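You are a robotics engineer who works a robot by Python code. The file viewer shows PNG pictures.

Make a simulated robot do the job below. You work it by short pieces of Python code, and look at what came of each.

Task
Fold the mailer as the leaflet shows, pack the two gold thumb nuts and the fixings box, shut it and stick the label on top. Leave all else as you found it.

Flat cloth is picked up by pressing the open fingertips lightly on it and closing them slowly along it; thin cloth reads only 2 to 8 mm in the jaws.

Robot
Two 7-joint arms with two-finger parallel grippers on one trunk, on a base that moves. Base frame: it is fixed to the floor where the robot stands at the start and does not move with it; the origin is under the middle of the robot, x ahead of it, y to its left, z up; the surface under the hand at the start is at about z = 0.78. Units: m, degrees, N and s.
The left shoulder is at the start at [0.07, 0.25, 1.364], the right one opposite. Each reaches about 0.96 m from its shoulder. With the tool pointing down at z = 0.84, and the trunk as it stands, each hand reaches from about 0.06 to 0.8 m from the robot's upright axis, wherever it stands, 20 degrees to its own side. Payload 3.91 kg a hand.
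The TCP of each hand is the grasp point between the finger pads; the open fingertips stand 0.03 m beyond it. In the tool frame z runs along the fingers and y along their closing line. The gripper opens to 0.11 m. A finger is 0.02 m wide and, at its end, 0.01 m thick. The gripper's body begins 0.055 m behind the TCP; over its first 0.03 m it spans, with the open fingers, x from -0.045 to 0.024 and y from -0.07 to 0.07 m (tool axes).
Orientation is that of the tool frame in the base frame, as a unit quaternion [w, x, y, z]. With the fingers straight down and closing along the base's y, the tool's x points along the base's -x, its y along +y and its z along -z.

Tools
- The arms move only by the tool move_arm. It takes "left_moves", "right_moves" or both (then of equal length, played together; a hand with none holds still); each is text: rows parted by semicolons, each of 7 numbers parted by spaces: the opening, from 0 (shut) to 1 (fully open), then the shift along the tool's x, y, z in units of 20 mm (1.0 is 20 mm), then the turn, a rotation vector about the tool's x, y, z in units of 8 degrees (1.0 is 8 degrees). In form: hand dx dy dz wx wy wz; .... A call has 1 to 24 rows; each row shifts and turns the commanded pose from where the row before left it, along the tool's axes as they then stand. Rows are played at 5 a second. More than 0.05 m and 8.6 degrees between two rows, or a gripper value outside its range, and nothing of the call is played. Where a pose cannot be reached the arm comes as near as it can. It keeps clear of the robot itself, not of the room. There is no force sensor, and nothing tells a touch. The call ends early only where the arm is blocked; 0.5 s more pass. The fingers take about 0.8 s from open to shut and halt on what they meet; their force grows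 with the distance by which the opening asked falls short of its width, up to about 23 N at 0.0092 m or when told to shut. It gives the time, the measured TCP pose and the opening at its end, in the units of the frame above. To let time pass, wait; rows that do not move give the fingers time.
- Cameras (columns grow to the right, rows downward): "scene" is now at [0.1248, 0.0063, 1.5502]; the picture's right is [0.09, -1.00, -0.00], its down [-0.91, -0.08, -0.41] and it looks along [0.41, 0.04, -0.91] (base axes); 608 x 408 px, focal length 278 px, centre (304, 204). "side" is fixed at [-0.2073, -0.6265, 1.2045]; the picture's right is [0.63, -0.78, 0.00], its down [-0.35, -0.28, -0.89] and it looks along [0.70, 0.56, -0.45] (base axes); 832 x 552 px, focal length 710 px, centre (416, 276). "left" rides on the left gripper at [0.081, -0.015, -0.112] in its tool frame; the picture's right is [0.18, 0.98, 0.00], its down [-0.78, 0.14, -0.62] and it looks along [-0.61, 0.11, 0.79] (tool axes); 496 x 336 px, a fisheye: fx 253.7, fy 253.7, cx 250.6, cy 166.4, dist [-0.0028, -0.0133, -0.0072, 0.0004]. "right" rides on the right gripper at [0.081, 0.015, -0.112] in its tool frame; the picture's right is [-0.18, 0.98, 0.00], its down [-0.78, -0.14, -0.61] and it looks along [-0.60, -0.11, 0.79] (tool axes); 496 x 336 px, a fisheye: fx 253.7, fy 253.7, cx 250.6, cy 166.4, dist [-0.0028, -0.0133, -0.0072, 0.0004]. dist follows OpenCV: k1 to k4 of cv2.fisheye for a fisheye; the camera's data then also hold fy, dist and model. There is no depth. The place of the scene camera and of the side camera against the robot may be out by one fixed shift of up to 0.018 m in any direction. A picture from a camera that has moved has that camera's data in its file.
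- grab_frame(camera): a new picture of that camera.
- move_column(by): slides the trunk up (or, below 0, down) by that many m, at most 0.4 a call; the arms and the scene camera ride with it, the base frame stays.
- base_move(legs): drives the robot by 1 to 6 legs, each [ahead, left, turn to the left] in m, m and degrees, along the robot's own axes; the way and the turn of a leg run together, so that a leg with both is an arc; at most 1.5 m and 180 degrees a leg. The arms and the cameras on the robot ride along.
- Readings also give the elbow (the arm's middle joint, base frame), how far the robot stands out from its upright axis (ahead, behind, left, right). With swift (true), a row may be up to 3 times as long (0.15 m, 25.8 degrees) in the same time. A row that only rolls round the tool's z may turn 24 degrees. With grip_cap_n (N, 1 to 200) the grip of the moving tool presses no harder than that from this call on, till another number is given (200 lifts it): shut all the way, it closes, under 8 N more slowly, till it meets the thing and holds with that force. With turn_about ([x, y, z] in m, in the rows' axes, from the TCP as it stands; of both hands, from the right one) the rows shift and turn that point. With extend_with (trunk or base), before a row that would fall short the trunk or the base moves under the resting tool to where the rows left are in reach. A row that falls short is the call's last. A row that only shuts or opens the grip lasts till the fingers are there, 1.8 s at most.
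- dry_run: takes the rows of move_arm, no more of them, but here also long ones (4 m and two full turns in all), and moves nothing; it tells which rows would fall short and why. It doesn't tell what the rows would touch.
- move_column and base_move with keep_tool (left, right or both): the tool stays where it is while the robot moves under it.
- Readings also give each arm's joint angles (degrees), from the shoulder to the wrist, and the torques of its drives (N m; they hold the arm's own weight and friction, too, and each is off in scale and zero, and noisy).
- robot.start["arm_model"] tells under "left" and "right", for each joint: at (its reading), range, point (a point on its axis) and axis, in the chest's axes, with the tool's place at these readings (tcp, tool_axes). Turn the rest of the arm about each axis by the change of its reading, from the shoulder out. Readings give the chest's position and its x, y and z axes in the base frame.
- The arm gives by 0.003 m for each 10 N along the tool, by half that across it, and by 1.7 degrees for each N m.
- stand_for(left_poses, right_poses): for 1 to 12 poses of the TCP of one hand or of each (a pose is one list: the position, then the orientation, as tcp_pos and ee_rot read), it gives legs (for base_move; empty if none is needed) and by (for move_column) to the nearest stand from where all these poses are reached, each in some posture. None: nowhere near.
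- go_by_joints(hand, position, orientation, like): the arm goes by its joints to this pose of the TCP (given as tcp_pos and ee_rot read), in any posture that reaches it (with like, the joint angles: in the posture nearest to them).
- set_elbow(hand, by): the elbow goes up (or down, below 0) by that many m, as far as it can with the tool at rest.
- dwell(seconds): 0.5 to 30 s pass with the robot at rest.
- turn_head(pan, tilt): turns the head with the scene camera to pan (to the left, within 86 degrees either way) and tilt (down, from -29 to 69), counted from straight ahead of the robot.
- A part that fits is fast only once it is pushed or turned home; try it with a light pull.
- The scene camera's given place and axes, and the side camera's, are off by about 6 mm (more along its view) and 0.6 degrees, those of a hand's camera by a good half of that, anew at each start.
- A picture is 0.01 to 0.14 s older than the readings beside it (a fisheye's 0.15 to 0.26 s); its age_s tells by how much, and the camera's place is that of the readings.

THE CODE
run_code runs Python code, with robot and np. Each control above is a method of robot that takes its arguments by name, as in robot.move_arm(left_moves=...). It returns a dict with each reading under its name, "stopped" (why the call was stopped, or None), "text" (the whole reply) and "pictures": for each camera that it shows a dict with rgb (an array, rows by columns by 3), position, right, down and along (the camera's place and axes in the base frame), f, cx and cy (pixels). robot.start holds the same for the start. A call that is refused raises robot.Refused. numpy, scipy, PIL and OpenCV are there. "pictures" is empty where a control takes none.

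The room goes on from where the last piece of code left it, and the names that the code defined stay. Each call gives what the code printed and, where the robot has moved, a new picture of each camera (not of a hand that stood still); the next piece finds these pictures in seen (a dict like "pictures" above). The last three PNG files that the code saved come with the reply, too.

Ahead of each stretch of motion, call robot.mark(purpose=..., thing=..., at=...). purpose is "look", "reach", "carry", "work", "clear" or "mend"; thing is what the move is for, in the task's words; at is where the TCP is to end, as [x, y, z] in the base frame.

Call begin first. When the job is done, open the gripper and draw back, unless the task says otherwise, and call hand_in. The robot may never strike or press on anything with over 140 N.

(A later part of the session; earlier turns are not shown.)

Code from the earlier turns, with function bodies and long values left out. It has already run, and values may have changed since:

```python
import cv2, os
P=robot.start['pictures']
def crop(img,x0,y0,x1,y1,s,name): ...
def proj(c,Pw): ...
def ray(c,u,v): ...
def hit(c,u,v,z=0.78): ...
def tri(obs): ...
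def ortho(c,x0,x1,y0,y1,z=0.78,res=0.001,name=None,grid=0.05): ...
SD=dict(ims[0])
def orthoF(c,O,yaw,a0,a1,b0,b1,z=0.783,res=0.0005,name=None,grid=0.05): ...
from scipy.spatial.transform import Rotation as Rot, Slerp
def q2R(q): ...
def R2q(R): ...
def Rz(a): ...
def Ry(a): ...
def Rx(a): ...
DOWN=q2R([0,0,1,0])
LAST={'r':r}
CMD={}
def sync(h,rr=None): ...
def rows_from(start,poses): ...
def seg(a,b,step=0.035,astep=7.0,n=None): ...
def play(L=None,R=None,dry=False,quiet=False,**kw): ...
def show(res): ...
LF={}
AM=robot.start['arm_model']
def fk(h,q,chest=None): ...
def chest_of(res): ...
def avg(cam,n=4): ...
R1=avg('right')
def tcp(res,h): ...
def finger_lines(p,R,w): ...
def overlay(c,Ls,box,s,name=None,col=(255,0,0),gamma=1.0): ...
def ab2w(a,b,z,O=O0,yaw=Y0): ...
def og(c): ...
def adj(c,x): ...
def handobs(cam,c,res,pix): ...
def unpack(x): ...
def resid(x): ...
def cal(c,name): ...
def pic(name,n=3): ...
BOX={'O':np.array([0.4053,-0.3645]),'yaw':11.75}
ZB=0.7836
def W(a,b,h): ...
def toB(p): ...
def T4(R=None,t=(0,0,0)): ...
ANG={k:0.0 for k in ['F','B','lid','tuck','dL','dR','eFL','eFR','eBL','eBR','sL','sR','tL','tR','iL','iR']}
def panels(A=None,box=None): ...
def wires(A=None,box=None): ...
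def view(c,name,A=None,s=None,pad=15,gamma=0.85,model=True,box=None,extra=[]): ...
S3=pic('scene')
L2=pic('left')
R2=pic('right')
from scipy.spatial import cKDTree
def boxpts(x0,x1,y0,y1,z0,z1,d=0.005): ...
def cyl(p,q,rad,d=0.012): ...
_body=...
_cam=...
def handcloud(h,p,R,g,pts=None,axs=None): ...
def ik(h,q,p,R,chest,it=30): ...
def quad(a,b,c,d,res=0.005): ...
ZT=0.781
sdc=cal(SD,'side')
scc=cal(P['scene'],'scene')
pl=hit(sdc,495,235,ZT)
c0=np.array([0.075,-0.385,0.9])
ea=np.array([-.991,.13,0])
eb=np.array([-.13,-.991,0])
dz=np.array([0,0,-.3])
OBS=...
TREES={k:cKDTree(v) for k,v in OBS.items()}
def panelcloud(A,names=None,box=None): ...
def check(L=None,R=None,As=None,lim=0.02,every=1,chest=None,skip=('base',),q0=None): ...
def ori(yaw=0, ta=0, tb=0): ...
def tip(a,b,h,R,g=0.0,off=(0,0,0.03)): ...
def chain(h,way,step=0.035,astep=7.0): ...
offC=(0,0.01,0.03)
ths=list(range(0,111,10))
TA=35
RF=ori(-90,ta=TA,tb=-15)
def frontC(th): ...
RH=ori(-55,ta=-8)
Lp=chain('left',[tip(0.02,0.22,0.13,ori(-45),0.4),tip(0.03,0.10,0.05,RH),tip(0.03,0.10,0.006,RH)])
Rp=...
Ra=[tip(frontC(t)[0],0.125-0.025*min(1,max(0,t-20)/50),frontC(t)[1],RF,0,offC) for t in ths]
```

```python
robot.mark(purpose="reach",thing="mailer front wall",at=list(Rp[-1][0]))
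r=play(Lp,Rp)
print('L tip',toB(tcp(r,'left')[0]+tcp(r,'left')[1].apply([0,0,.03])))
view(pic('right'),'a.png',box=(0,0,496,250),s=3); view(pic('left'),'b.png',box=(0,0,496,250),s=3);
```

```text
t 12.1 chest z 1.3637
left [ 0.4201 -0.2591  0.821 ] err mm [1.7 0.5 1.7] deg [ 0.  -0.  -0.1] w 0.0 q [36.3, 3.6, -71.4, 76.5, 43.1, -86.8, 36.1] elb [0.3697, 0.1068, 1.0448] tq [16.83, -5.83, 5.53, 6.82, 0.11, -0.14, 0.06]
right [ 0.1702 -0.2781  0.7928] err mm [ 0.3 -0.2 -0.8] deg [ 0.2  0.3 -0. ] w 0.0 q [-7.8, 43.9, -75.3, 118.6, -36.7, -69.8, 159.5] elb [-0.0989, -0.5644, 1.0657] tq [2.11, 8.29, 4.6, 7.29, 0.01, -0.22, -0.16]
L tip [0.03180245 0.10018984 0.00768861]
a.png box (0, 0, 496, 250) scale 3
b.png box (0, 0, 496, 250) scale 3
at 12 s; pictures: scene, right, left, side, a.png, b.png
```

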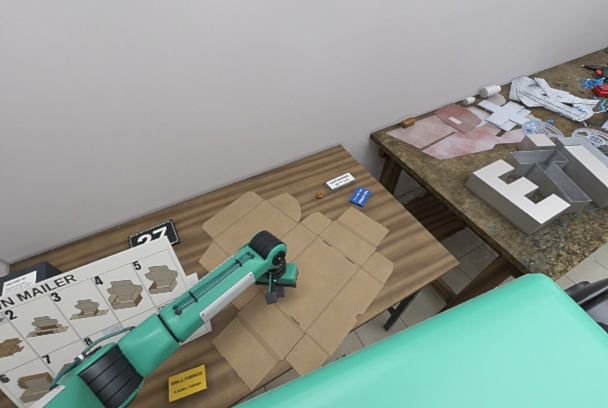

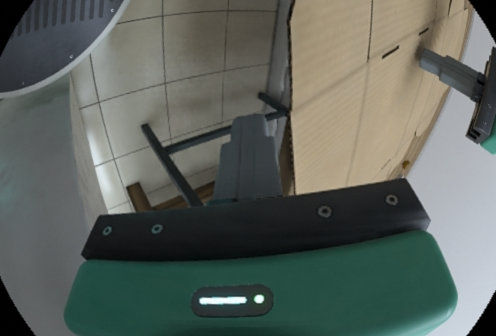

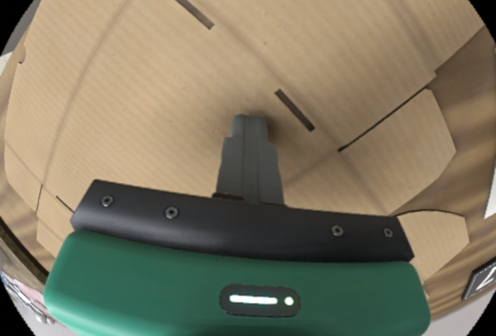

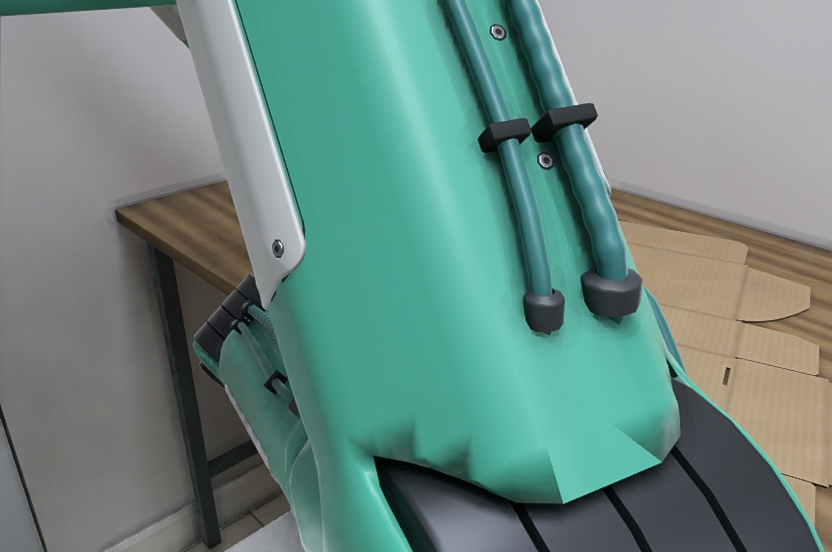

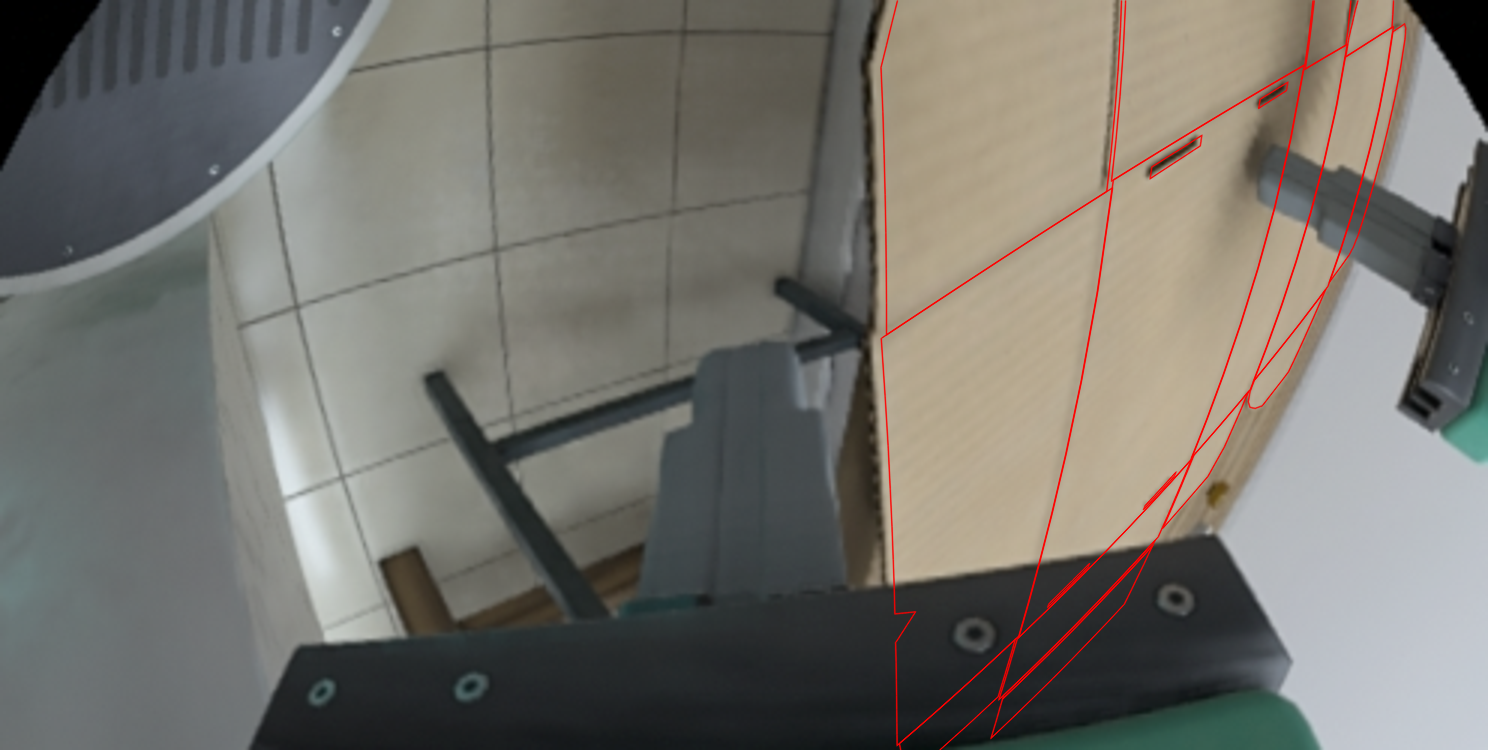

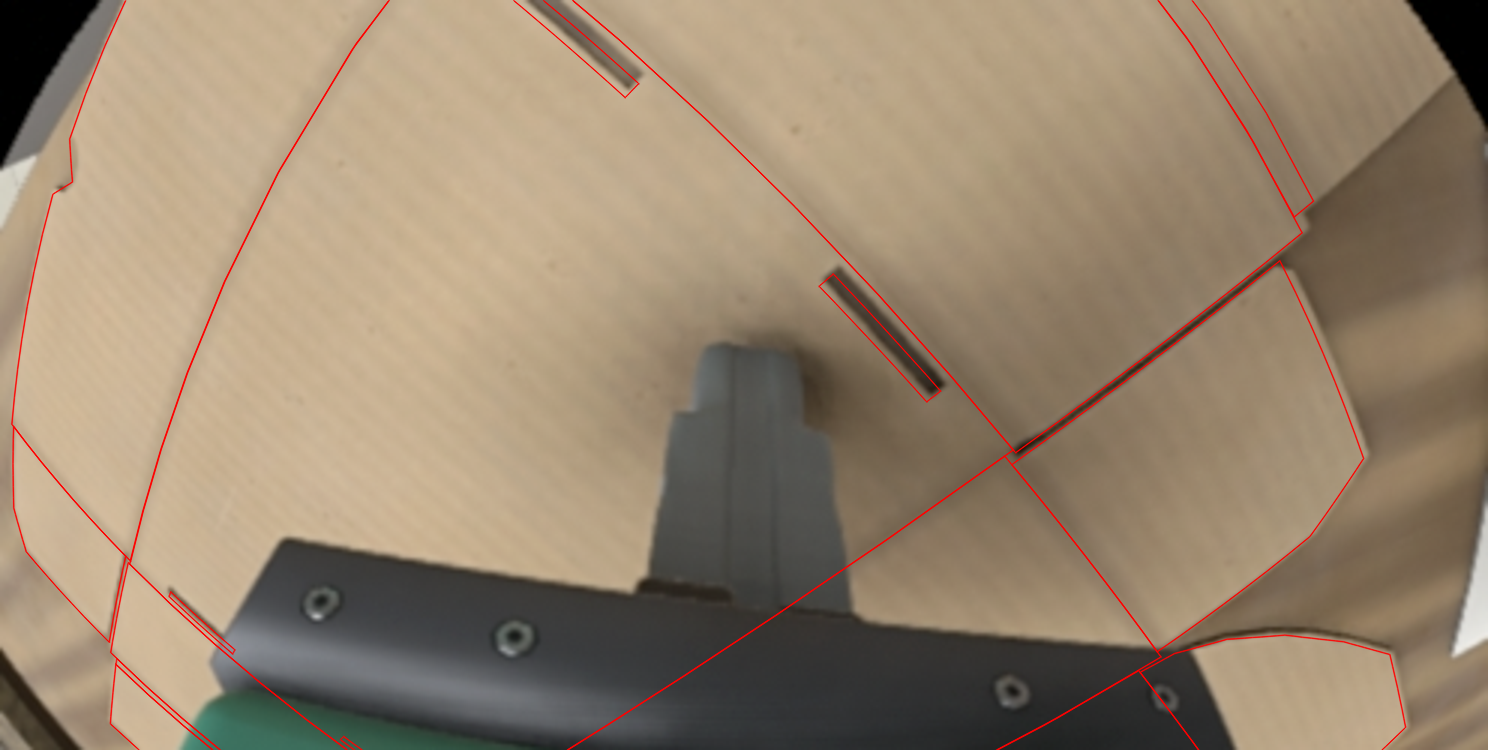

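```python
def tipB(res,h,off=(0,0,.03)):
    p,R=tcp(res,h); return toB(p+R.apply(off))
def shift(h,da=0,db=0,dh=0,g=None,frm=None):
    p,R,g0=frm or CMD[h]; return [p+Rz(BOX['yaw']).apply([da,db,dh]),R,g0 if g is None else g]
def wrench(res,h,ref):
    t,ax,pts,axs=fk(h,res[h+'_joint angles'],chest_of(res))
    J=np.cross(axs,t+ax@[0,0,.03]-pts)
    d=np.array(res[h+'_joint torques'])-np.array(ref[h+'_joint torques'])
    w=np.array([1,1,1,1,3,3,3.]); f=np.linalg.lstsq(J*w[:,None],d*w,rcond=None)[0]
    return Rz(-BOX['yaw']).apply(f).round(1)
robot.mark(purpose="work",thing="mailer base (hold down)",at=list(shift('left',dh=-0.008)[0]))
ref=r
for dh in (-0.005,-0.003):
    r=play(L=[shift('left',dh=dh)],quiet=True)
    print('cmd',toB(CMD['left'][0]+CMD['left'][1].apply([0,0,.03])).round(4),'meas',tipB(r,'left').round(4),r['left_joint torques'],wrench(r,'left',ref))
```

```text
cmd [0.03  0.1   0.001] meas [0.0316 0.0987 0.0006] [16.78, -5.96, 5.29, 6.94, 0.14, -0.06, 0.05] [-0.2 -0.3 -0.3]
cmd [ 0.03   0.1   -0.002] meas [0.0311 0.099  0.0001] [15.66, -6.52, 4.56, 5.41, 0.0, 0.4, -0.06] [-0.3 -2.8 -5.1]
at 13 s; pictures: scene, left, side
```

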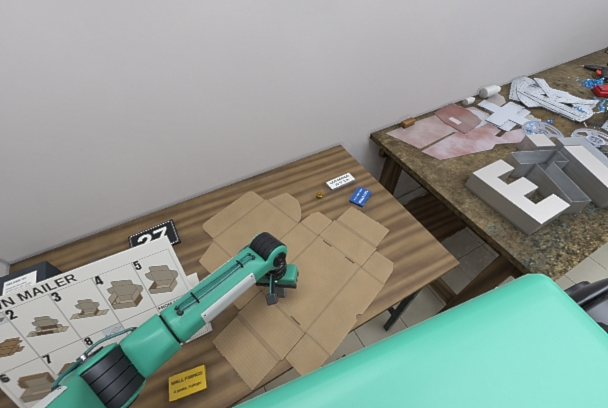

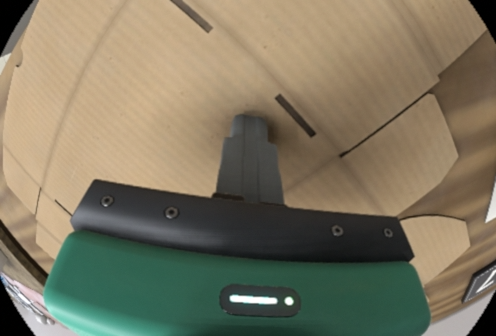

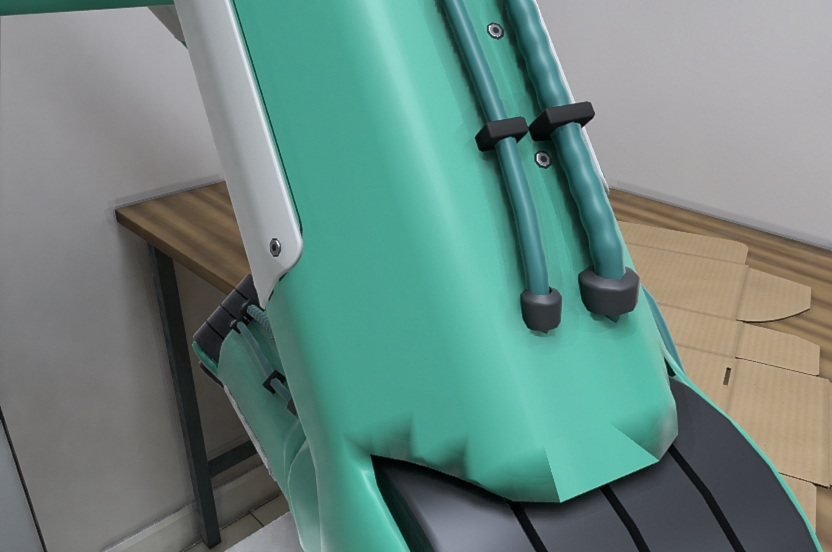

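```python
def fw(t,b=None): return tip(frontC(t)[0],0.125-0.025*min(1,max(0,t-20)/50) if b is None else b,frontC(t)[1],RF,0,offC)
Ra=[tip(-0.178,0.125,-0.022,RF,0,offC),tip(-0.1645,0.125,-0.023,RF,0,offC),tip(-0.164,0.125,-0.015,RF,0,offC)]+[fw(t) for t in (10,20,30,40,50,60)]
robot.mark(purpose="work",thing="mailer front wall",at=list(fw(110)[0]))
ref=r
r=play(R=Ra); print(wrench(r,'left',ref))
ANG['F']=60
view(pic('right'),'a.png',box=(0,0,496,250),s=3); view(pic('left'),'b.png',box=(0,0,496,250),s=3);
```

```text
STOPPED stopped in row 2 (right hand): the arm was blocked; the commanded pose is now the measured one
time: 14.7
left_tcp_pos: [0.4217, -0.26, 0.8154]
left_ee_rot: [-0.058, 0.368, 0.927, -0.038]
left_grip_width: 0.0
left_joint angles: [36.1, 3.3, -71.5, 75.3, 42.9, -86.0, 35.6]
left_joint torques: [16.48, -5.72, 5.32, 6.76, 0.16, -0.07, 0.04]
left_elbow: [0.3638, 0.1044, 1.046]
right_tcp_pos: [0.1723, -0.2754, 0.8023]
right_ee_rot: [0.28, 0.628, 0.71, 0.152]
right_grip_width: 0.0
right_joint angles: [-8.2, 43.6, -74.5, 120.0, -35.9, -70.7, 157.9]
right_joint torques: [1.72, 6.87, 4.86, 7.18, -0.22, -0.06, -0.12]
right_elbow: [-0.1028, -0.5633, 1.065]
right joints allow a turn about the tool's z of: [100.0, -360.0]
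trunk travel left (down, up): [-0.8, 0.14]
robot x, y, heading: [0.0004, -0.0622, -14.8]
stands out: [0.538, 0.29, 0.33, 0.59]
chest position: [0.0014, -0.0605, 1.3651]
chest axes: [[0.9664, -0.2572, -0.0021], [0.2572, 0.9664, 0.0011], [0.0018, -0.0016, 1.0]]
head pan, tilt: [-21.9, 49.9]
stopped in row 2 (right hand): the arm was blocked; the commanded pose is now the measured one
t 14.7 chest z 1.3651
left [ 0.4217 -0.26    0.8154] err mm [ 3.3 -0.4  4.1] deg [ 0.  -0.  -0.1] w 0.0 q [36.1, 3.3, -71.5, 75.3, 42.9, -86.0, 35.6] elb [0.3638, 0.1044, 1.046] tq [16.48, -5.72, 5.32, 6.76, 0.16, -0.07, 0.04]
right [ 0.1723 -0.2754  0.8023] err mm [-63.3   9.2 -61.6] deg [0.3 0.5 0.1] w 0.0 q [-8.2, 43.6, -74.5, 120.0, -35.9, -70.7, 157.9] elb [-0.1028, -0.5633, 1.065] tq [1.72, 6.87, 4.86, 7.18, -0.22, -0.06, -0.12]
[0.1 2.6 4.3]
a.png box (0, 0, 496, 250) scale 3
b.png box (0, 0, 496, 250) scale 3
at 15 s; pictures: scene, right, side, a.png, b.png
```

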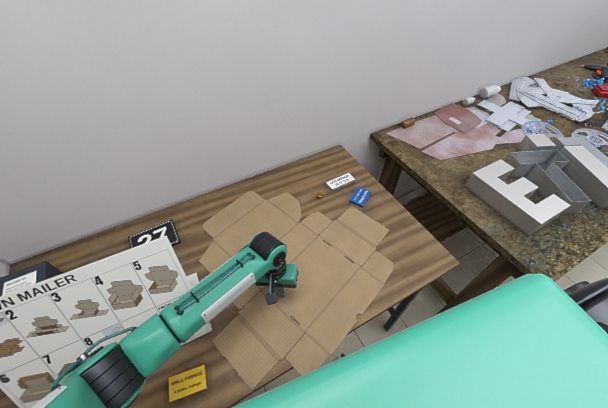

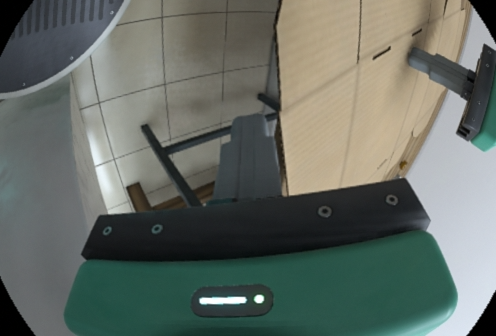

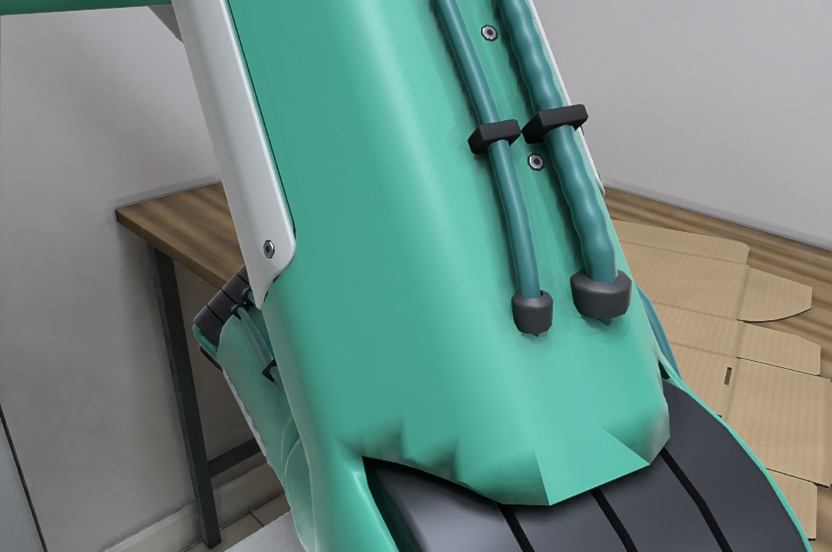

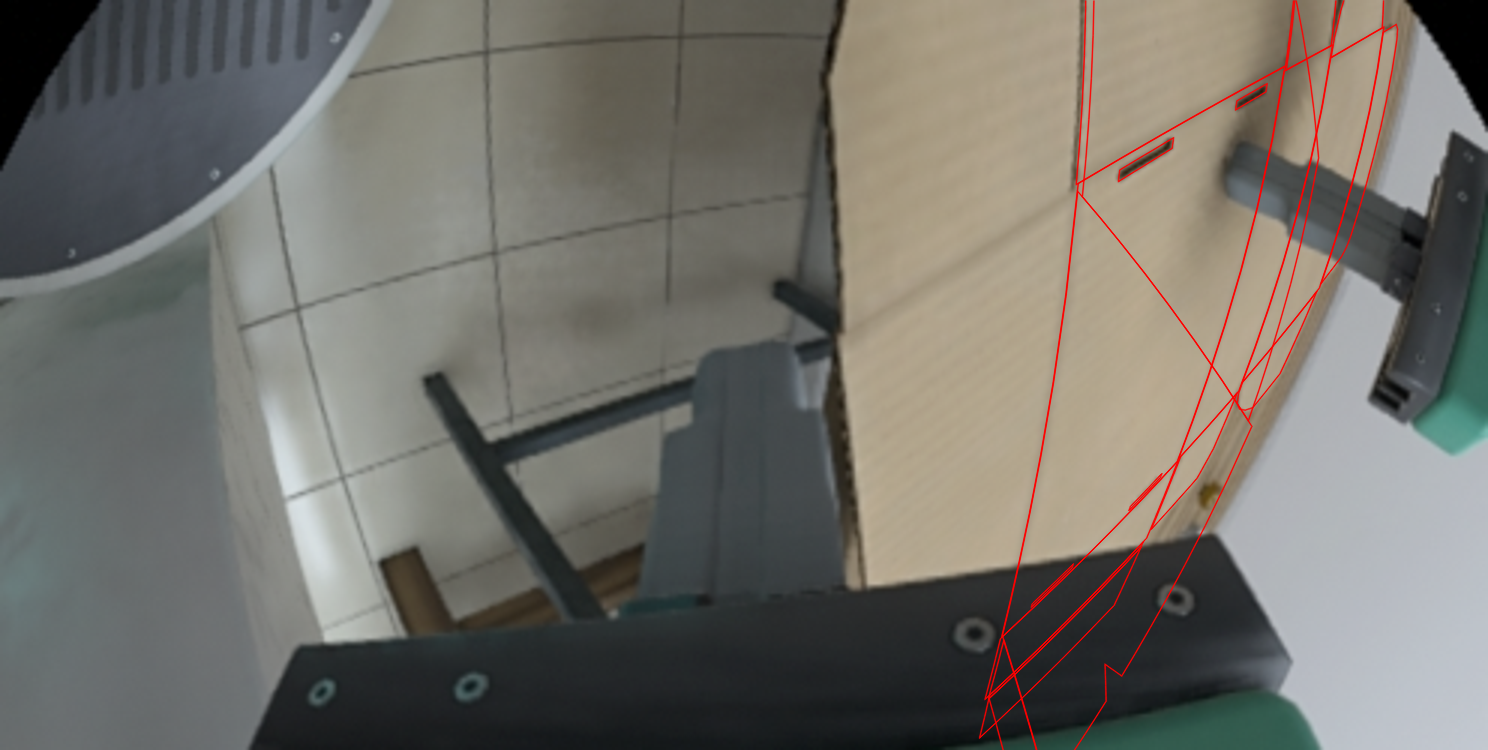

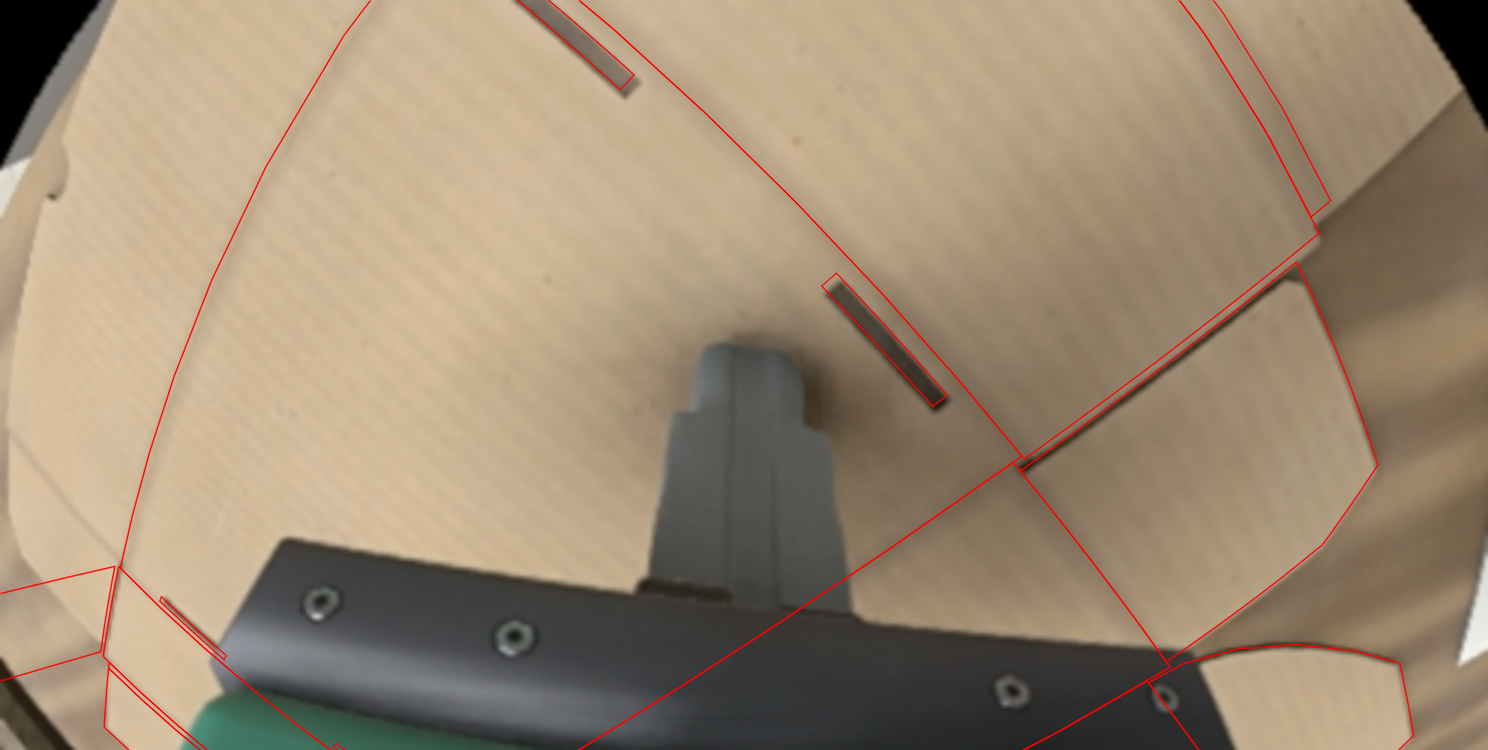

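```python
ANG['F']=0
sync('right'); 
R1c=cal(R1,'right')
print('floor', [hit(R1c,u/4,v/4,0).round(3) for u,v in [(210,527),(368,461),(510,404),(690,350)]])
print('floor R2',hit(R2,130+272/3,165/3,0).round(3),hit(R2,130+368/3,320/3,0).round(3))
p0=hit(R1c,210/4,527/4,0); p1=hit(R1c,690/4,350/4,0); n=np.cross(p1-p0,[0,0,1]); n/=np.linalg.norm(n)
def onplane(c,u,v,p0=p0,n=n):
    d=ray(c,u,v); return c['position']+d*((p0-c['position'])@n)/(d@n)
print('top',onplane(R1c,1,258).round(3),onplane(R1c,75,273).round(3),onplane(R2,2,279).round(3),onplane(R2,78,263).round(3))
print('side corner',onplane(sdc,401,443).round(3),onplane(sdc,226,552).round(3))
for z in (0.88,0.9,0.92,0.94): print(hit(sdc,401,443,z).round(3))
t,ax,pts,axs=fk('right',r['right_joint angles'],chest_of(r)); print(pts.round(3))
s=pic('side'); 
overlay(s,[pts[[1,3,5]],np.array([pts[5],t])],(100,200,500,552),3,'a.png',gamma=0.7)
c=pic('right'); overlay(c,[],(180,60,360,220),7,'b.png',gamma=0.6)
crop(R2['rgb'],0,0,300,336,3,'c.png')
```

```text
floor [array([-1.053, -0.273,  0.   ]), array([-0.67 , -0.325,  0.   ]), array([-0.412, -0.352,  0.   ]), array([-0.154, -0.39 ,  0.   ])]
floor R2 [ 0.024 -0.417  0.   ] [-0.008 -0.707  0.   ]
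top [-0.531 -0.341  0.946] [-0.116 -0.395  0.946] [-1.076 -0.27   0.951] [-0.149 -0.39   0.949]
side corner [ 0.026 -0.413  0.953] [-0.083 -0.399  0.953]
[ 0.092 -0.356  0.88 ]
[ 0.074 -0.372  0.9  ]
[ 0.056 -0.387  0.92 ]
[ 0.038 -0.403  0.94 ]
[[ 0.02  -0.246  1.365]
 [ 0.    -0.319  1.365]
 [-0.033 -0.396  1.279]
 [-0.103 -0.562  1.064]
 [-0.053 -0.464  1.016]
 [ 0.057 -0.247  0.955]
 [ 0.089 -0.254  0.911]]
at 15 s; pictures: a.png, b.png, c.png
```

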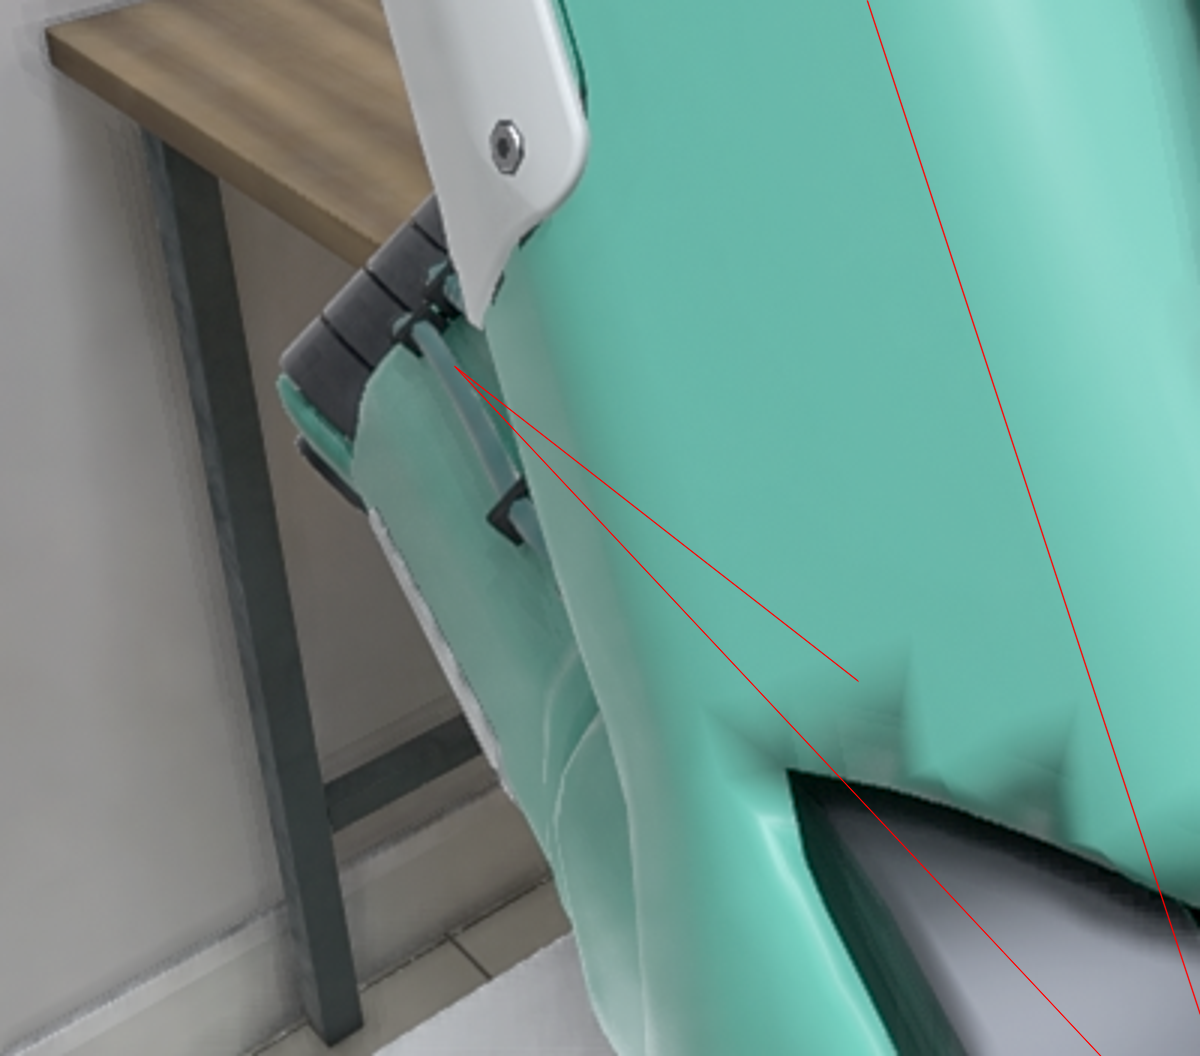

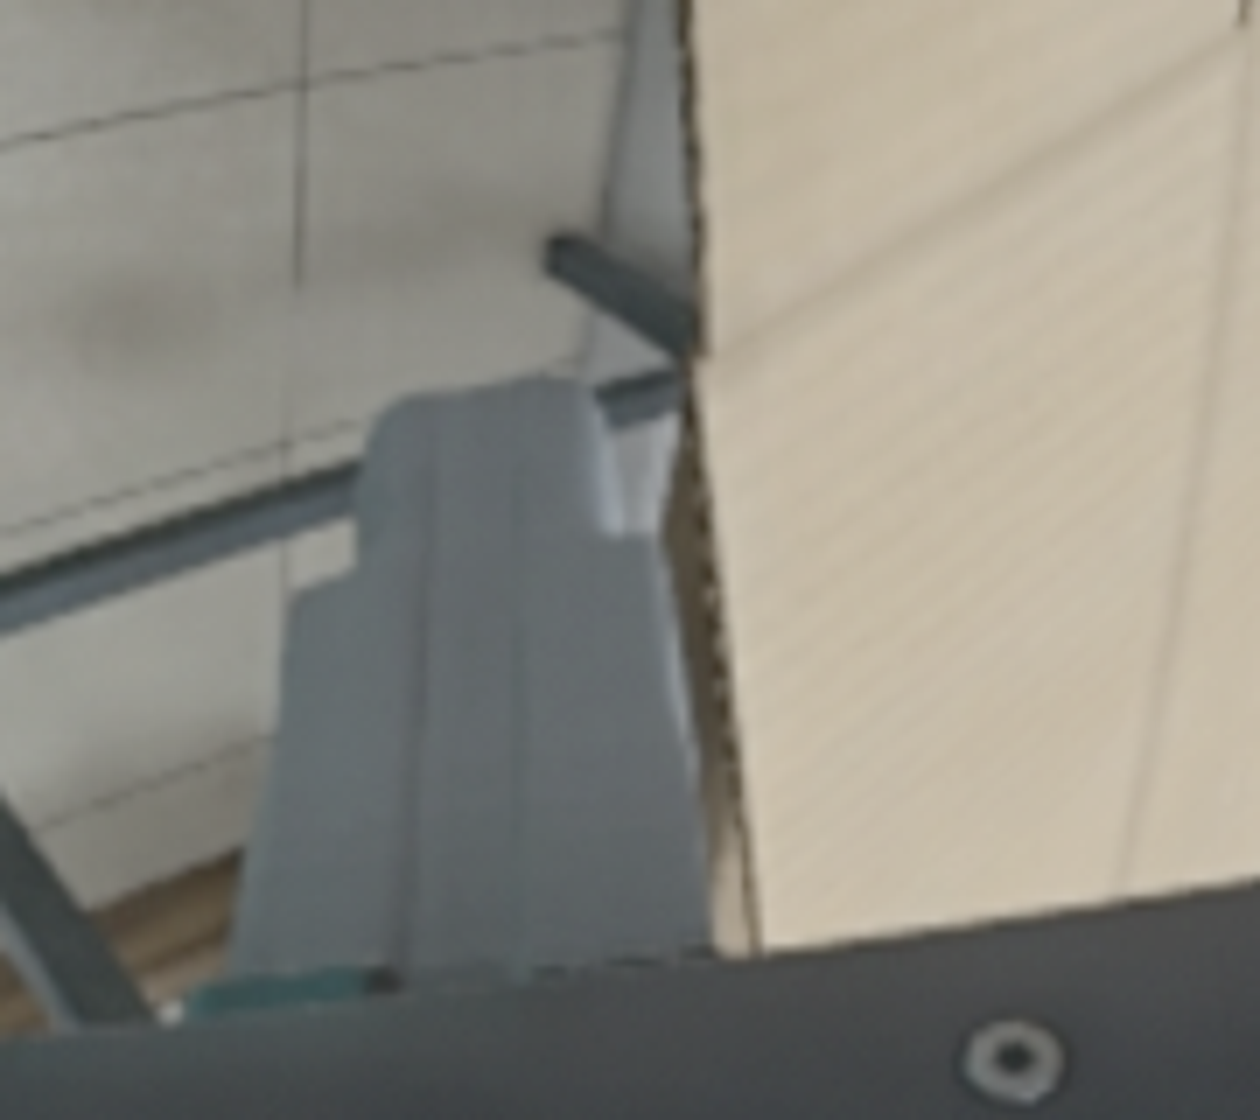

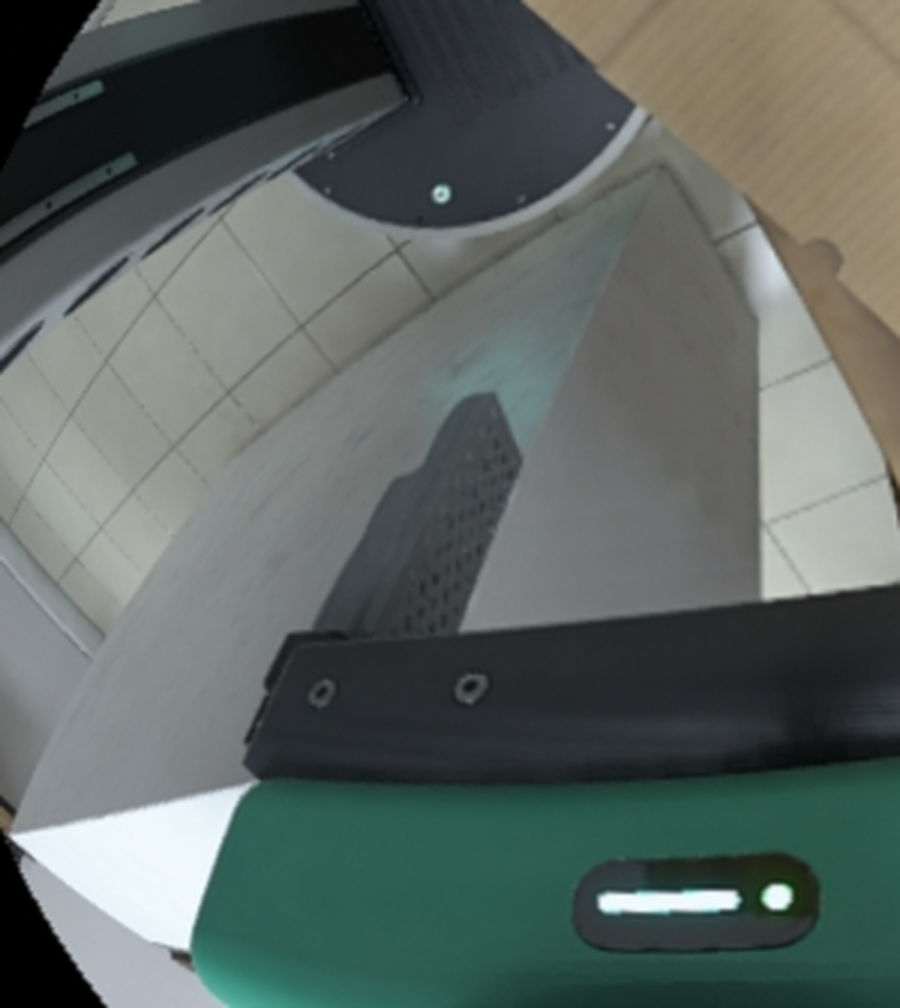

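```python
c0=np.array([0.028,-0.412,0.953])
OBS['cabinet']=np.concatenate([quad(c0,c0+.6*ea,c0+.6*ea+.3*eb,c0+.3*eb,.01),quad(c0,c0+.6*ea,c0+.6*ea+dz,c0+dz,.01),quad(c0,c0+.3*eb,c0+.3*eb+dz,c0+dz,.01)])
TREES['cabinet']=cKDTree(OBS['cabinet'])
def swivel(h,q,p,R,ch,step,n):
    out=[]; q=np.array(q,float); prev=None
    for i in range(n):
        q,e,pts,axs=ik(h,q,p,R,ch); out.append((q.copy(),e,pts,axs))
        t=fk(h,q,ch)[0]; J=np.concatenate([np.cross(axs,t-pts).T,axs.T]); nv=np.linalg.svd(J)[2][-1]
        if prev is None:
            dq=fk(h,q+nv,ch)[2][3]-pts[3]; nv=nv*np.sign(dq[2])
        elif nv@prev<0: nv=-nv
        prev=nv; q=q+nv*step
    return out
ch=chest_of(r)
for ta in (35,25):
    Rr=ori(-90,ta=ta,tb=-15); p,_,_=tip(-0.1645,0.125,-0.023,Rr,0,offC)
    for q,e,pts,axs in swivel('right',r['right_joint angles'],p,Rr,ch,15,7):
        X=handcloud('right',p,Rr,0,pts,axs)['arm']
        print(ta,q.round(0),pts[3].round(3),'clear',TREES['cabinet'].query(X)[0].min().round(3),round(e,4))
```

```text
35 [ -6.  41. -74. 115. -34. -68. 158.] [-0.089 -0.552  1.052] clear 0.001 0.0
35 [  2.  42. -84. 115. -33. -72. 164.] [-0.05  -0.569  1.056] clear 0.004 0.0
35 [ 11.  43. -94. 115. -31. -75. 170.] [-0.01  -0.58   1.062] clear 0.001 0.0
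35 [ 14.  42. -98. 115. -30. -76. 172.] [ 0.004 -0.583  1.064] clear 0.004 0.0
35 [ 14.  42. -98. 115. -30. -76. 172.] [ 0.004 -0.583  1.064] clear 0.004 0.0
35 [ 14.  42. -98. 115. -30. -76. 172.] [ 0.004 -0.583  1.064] clear 0.004 0.0
35 [ 14.  42. -98. 115. -30. -76. 172.] [ 0.004 -0.583  1.064] clear 0.004 0.0
25 [ -3.  40. -73. 117. -21. -75. 148.] [-0.072 -0.548  1.045] clear 0.003 0.0001
25 [  5.  41. -82. 117. -19. -77. 155.] [-0.033 -0.566  1.052] clear 0.002 0.0
25 [ 14.  41. -92. 117. -17. -80. 162.] [ 0.007 -0.578  1.06 ] clear 0.009 0.0
25 [  22.   40. -102.  117.  -14.  -81.  169.] [ 0.049 -0.585  1.07 ] clear 0.025 0.0
25 [  26.   40. -107.  117.  -13.  -82.  172.] [ 0.07  -0.586  1.075] clear 0.033 0.0
25 [  26.   40. -107.  117.  -13.  -82.  172.] [ 0.07  -0.586  1.075] clear 0.033 0.0
25 [  26.   40. -107.  117.  -13.  -82.  172.] [ 0.07  -0.586  1.075] clear 0.033 0.0
at 15 s; pictures: none, as the robot has not moved
```

```python
for dzz in (0,0.06):
  for ta,tb,yw in ((25,-15,-90),(25,-25,-90),(18,-15,-90),(25,-15,-70)):
    Rr=ori(yw,ta=ta,tb=tb); p,_,_=tip(-0.1645,0.125,-0.023,Rr,0,offC); ch2=(ch[0]+[0,0,dzz],ch[1])
    s=''
    for q,e,pts,axs in swivel('right',r['right_joint angles'],p,Rr,ch2,15,6):
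        X=handcloud('right',p,Rr,0,pts,axs)['arm']
        s+=' | ez%.3f q6 %.0f q7 %.0f c%.0f'%(pts[3][2],q[5],q[6],TREES['cabinet'].query(X)[0].min()*1e3)
    print(dzz,ta,tb,yw,s)
```

```text
0 25 -15 -90  | ez1.045 q6 -75 q7 148 c3 | ez1.052 q6 -77 q7 155 c2 | ez1.060 q6 -80 q7 162 c9 | ez1.070 q6 -81 q7 169 c25 | ez1.075 q6 -82 q7 172 c33 | ez1.075 q6 -82 q7 172 c33
0 25 -25 -90  | ez1.023 q6 -85 q7 148 c2 | ez1.028 q6 -88 q7 155 c1 | ez1.035 q6 -91 q7 161 c2 | ez1.044 q6 -93 q7 168 c11 | ez1.050 q6 -94 q7 172 c27 | ez1.050 q6 -95 q7 172 c27
0 18 -15 -90  | ez1.038 q6 -81 q7 143 c3 | ez1.047 q6 -82 q7 150 c9 | ez1.057 q6 -83 q7 157 c22 | ez1.069 q6 -84 q7 164 c37 | ez1.083 q6 -84 q7 171 c61 | ez1.085 q6 -84 q7 172 c64
0 25 -15 -70  | ez1.050 q6 -76 q7 132 c2 | ez1.058 q6 -78 q7 139 c5 | ez1.067 q6 -80 q7 145 c18 | ez1.077 q6 -82 q7 152 c34 | ez1.089 q6 -83 q7 159 c52 | ez1.103 q6 -84 q7 167 c71
0.06 25 -15 -90  | ez1.093 q6 -68 q7 152 c21 | ez1.099 q6 -71 q7 159 c22 | ez1.106 q6 -73 q7 166 c30 | ez1.114 q6 -75 q7 172 c41 | ez1.114 q6 -75 q7 172 c41 | ez1.114 q6 -75 q7 172 c41
0.06 25 -25 -90  | ez1.074 q6 -78 q7 153 c21 | ez1.078 q6 -81 q7 159 c19 | ez1.084 q6 -84 q7 166 c25 | ez1.092 q6 -86 q7 172 c38 | ez1.092 q6 -86 q7 172 c38 | ez1.092 q6 -86 q7 172 c38
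0.06 18 -15 -90  | ez1.088 q6 -73 q7 146 c26 | ez1.096 q6 -75 q7 153 c32 | ez1.105 q6 -76 q7 160 c44 | ez1.116 q6 -77 q7 167 c60 | ez1.124 q6 -77 q7 172 c72 | ez1.124 q6 -77 q7 172 c72
0.06 25 -15 -70  | ez1.097 q6 -69 q7 136 c21 | ez1.104 q6 -72 q7 142 c26 | ez1.112 q6 -74 q7 149 c37 | ez1.122 q6 -76 q7 156 c50 | ez1.133 q6 -77 q7 163 c67 | ez1.145 q6 -78 q7 171 c83
at 15 s; pictures: none, as the robot has not moved
```

```python
_play=play
def play(L=None,R=None,dry=False,quiet=False,**kw):
    res=_play(L,R,dry,True,**kw)
    if dry: return res
    if res['stopped']:
        for h in ('left','right'):
            if (h=='left' and L) or (h=='right' and R): sync(h,res)
    HIST.append(res)
    if not quiet: show(res)
    return res
HIST=[]
def cabclear(res):
    t,ax,pts,axs=fk('right',res['right_joint angles'],chest_of(res))
    return TREES['cabinet'].query(handcloud('right',t,Rot.from_matrix(ax),0,pts,axs)['arm'])[0].min().round(3)
TA=20; RF=ori(-90,ta=TA,tb=-10)
tg=tip(-0.183,0.125,0.0,RF,0,offC)
robot.mark(purpose="mend",thing="mailer front wall (clear the cabinet)",at=list(tg[0]))
r=play(R=chain('right',[tg])); print(cabclear(r))
r=robot.set_elbow(hand='right',by=0.025); LAST['r']=r; print(r['stopped']); show(r); print(cabclear(r), tipB(r,'right',offC), tipB(r,'left'))
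```

```text
t 16.5 chest z 1.3652
left [ 0.4213 -0.26    0.8153] err mm [ 2.9 -0.4  4. ] deg [ 0.  -0.  -0.1] w 0.0 q [36.0, 3.3, -71.5, 75.3, 42.9, -86.0, 35.6] elb [0.365, 0.107, 1.0446] tq [16.88, -6.25, 5.39, 6.35, 0.16, -0.06, 0.01]
right [ 0.1805 -0.2775  0.8067] err mm [-0.   0.8 -1.2] deg [ 0.   0.1 -0.3] w 0.0 q [-2.9, 43.3, -71.6, 123.4, -12.4, -76.4, 144.8] elb [-0.0746, -0.5699, 1.0641] tq [3.43, 7.68, 6.02, 8.0, 0.07, -0.27, -0.26]
0.016
None
t 17.8 chest z 1.3649
left [ 0.4213 -0.2601  0.8154] err mm [ 2.9 -0.5  4.1] deg [ 0.  -0.  -0.1] w 0.0 q [36.0, 3.3, -71.5, 75.4, 42.9, -86.1, 35.7] elb [0.3649, 0.1084, 1.046] tq [16.66, -5.77, 5.07, 6.49, 0.21, -0.02, 0.03]
right [ 0.1803 -0.2776  0.8067] err mm [-0.2  0.7 -1.2] deg [-0.   0.  -0.3] w 0.0 q [17.9, 45.0, -95.7, 123.5, -8.6, -79.4, 161.0] elb [0.0195, -0.6039, 1.082] tq [6.11, 6.37, 7.23, 6.21, 0.19, -0.19, -0.18]
0.033 [-0.1831387   0.12556228 -0.00125611] [0.03277367 0.09896642 0.00208861]
at 18 s; pictures: scene, right, side
```

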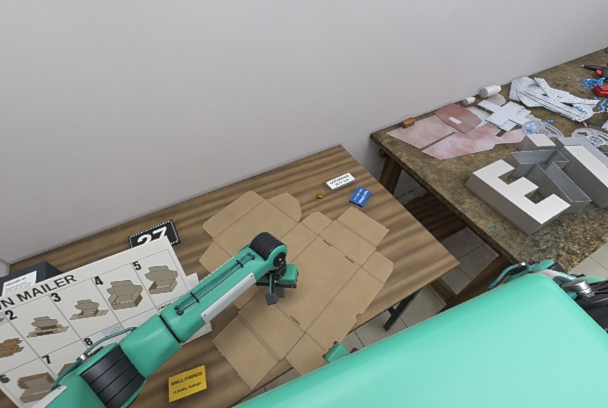

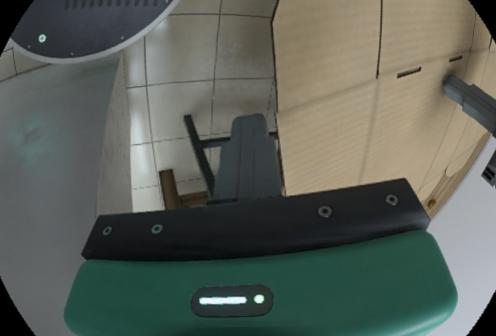

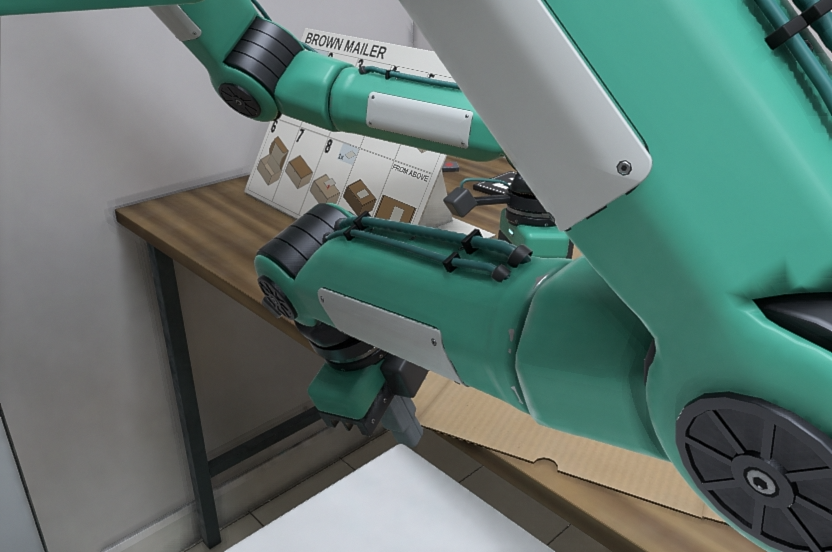

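```python
sync('left')
def frontC(th):
    t=np.radians(th); cr=np.array([-0.0865,-0.0025]); e=np.array([-np.cos(t),np.sin(t)]); nrm=np.array([-np.sin(t),-np.cos(t)])
    u=np.array([np.sin(np.radians(TA)),-np.cos(np.radians(TA))])
    if th<90-TA: return cr+0.0875*e+0.0012*nrm+(0.016-0.003*th/(90-TA))*u
    return cr+0.0745*e+0.0012*nrm
print([frontC(t).round(4) for t in (0,10,20,30)])
Ra=[tip(-0.177,0.125,-0.016,RF,0,offC),tip(-0.170,0.125,-0.019,RF,0,offC)]+[fw(t) for t in (4,10,20,30,40,50)]
Lp=[shift('left',dh=-0.004)]
check(Lp,Ra[:2],lim=0.04)
robot.mark(purpose="work",thing="mailer front wall",at=list(fw(110)[0]))
ref=r
r=play(Lp,Ra); print(wrench(r,'left',ref),wrench(r,'right',ref),cabclear(r))
ANG['F']=50
view(pic('right'),'a.png',box=(0,0,496,250),s=3); view(pic('left'),'b.png',box=(0,0,496,250),s=3);
```

```text
[array([-0.1685, -0.0187]), array([-0.1676, -0.0031]), array([-0.164 ,  0.0121]), array([-0.1578,  0.0264])]
left q [ 36.   3. -71.  74.  43. -85.  35.] elbow [0.364 0.103 1.046]
right q [ 19.  44. -95. 119.  -7. -77. 161.] elbow [ 0.027 -0.596  1.077]
left fing - B 37mm@0; left fing - sL 20mm@0; right fing - F 3mm@1; right fing - eFL 4mm@1; right arm - cabinet 28mm@0
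t 19.8 chest z 1.3649
left [ 0.4246 -0.2625  0.813 ] err mm [ 3.3 -2.4  1.6] deg [-0.4 -0.7  0.1] w 0.0 q [36.2, 3.3, -71.4, 75.3, 42.5, -85.5, 35.6] elb [0.3702, 0.1063, 1.0443] tq [10.05, -3.9, 1.03, 4.97, 1.11, -1.02, 0.1]
right [ 0.2262 -0.2826  0.8575] err mm [-0.5  1.4 -1.2] deg [ 0.2  0.4 -0.2] w 0.0 q [17.1, 45.2, -84.5, 129.3, -0.9, -84.1, 151.5] elb [0.0193, -0.6051, 1.0812] tq [10.41, 6.63, 9.11, 7.09, -1.08, -0.12, -0.13]
[-5.3  4.6 -7.1] [ 4.1 -2.4  4.2] 0.043
a.png box (0, 0, 496, 250) scale 3
b.png box (0, 0, 496, 250) scale 3
at 20 s; pictures: scene, right, left, side, a.png, b.png
```

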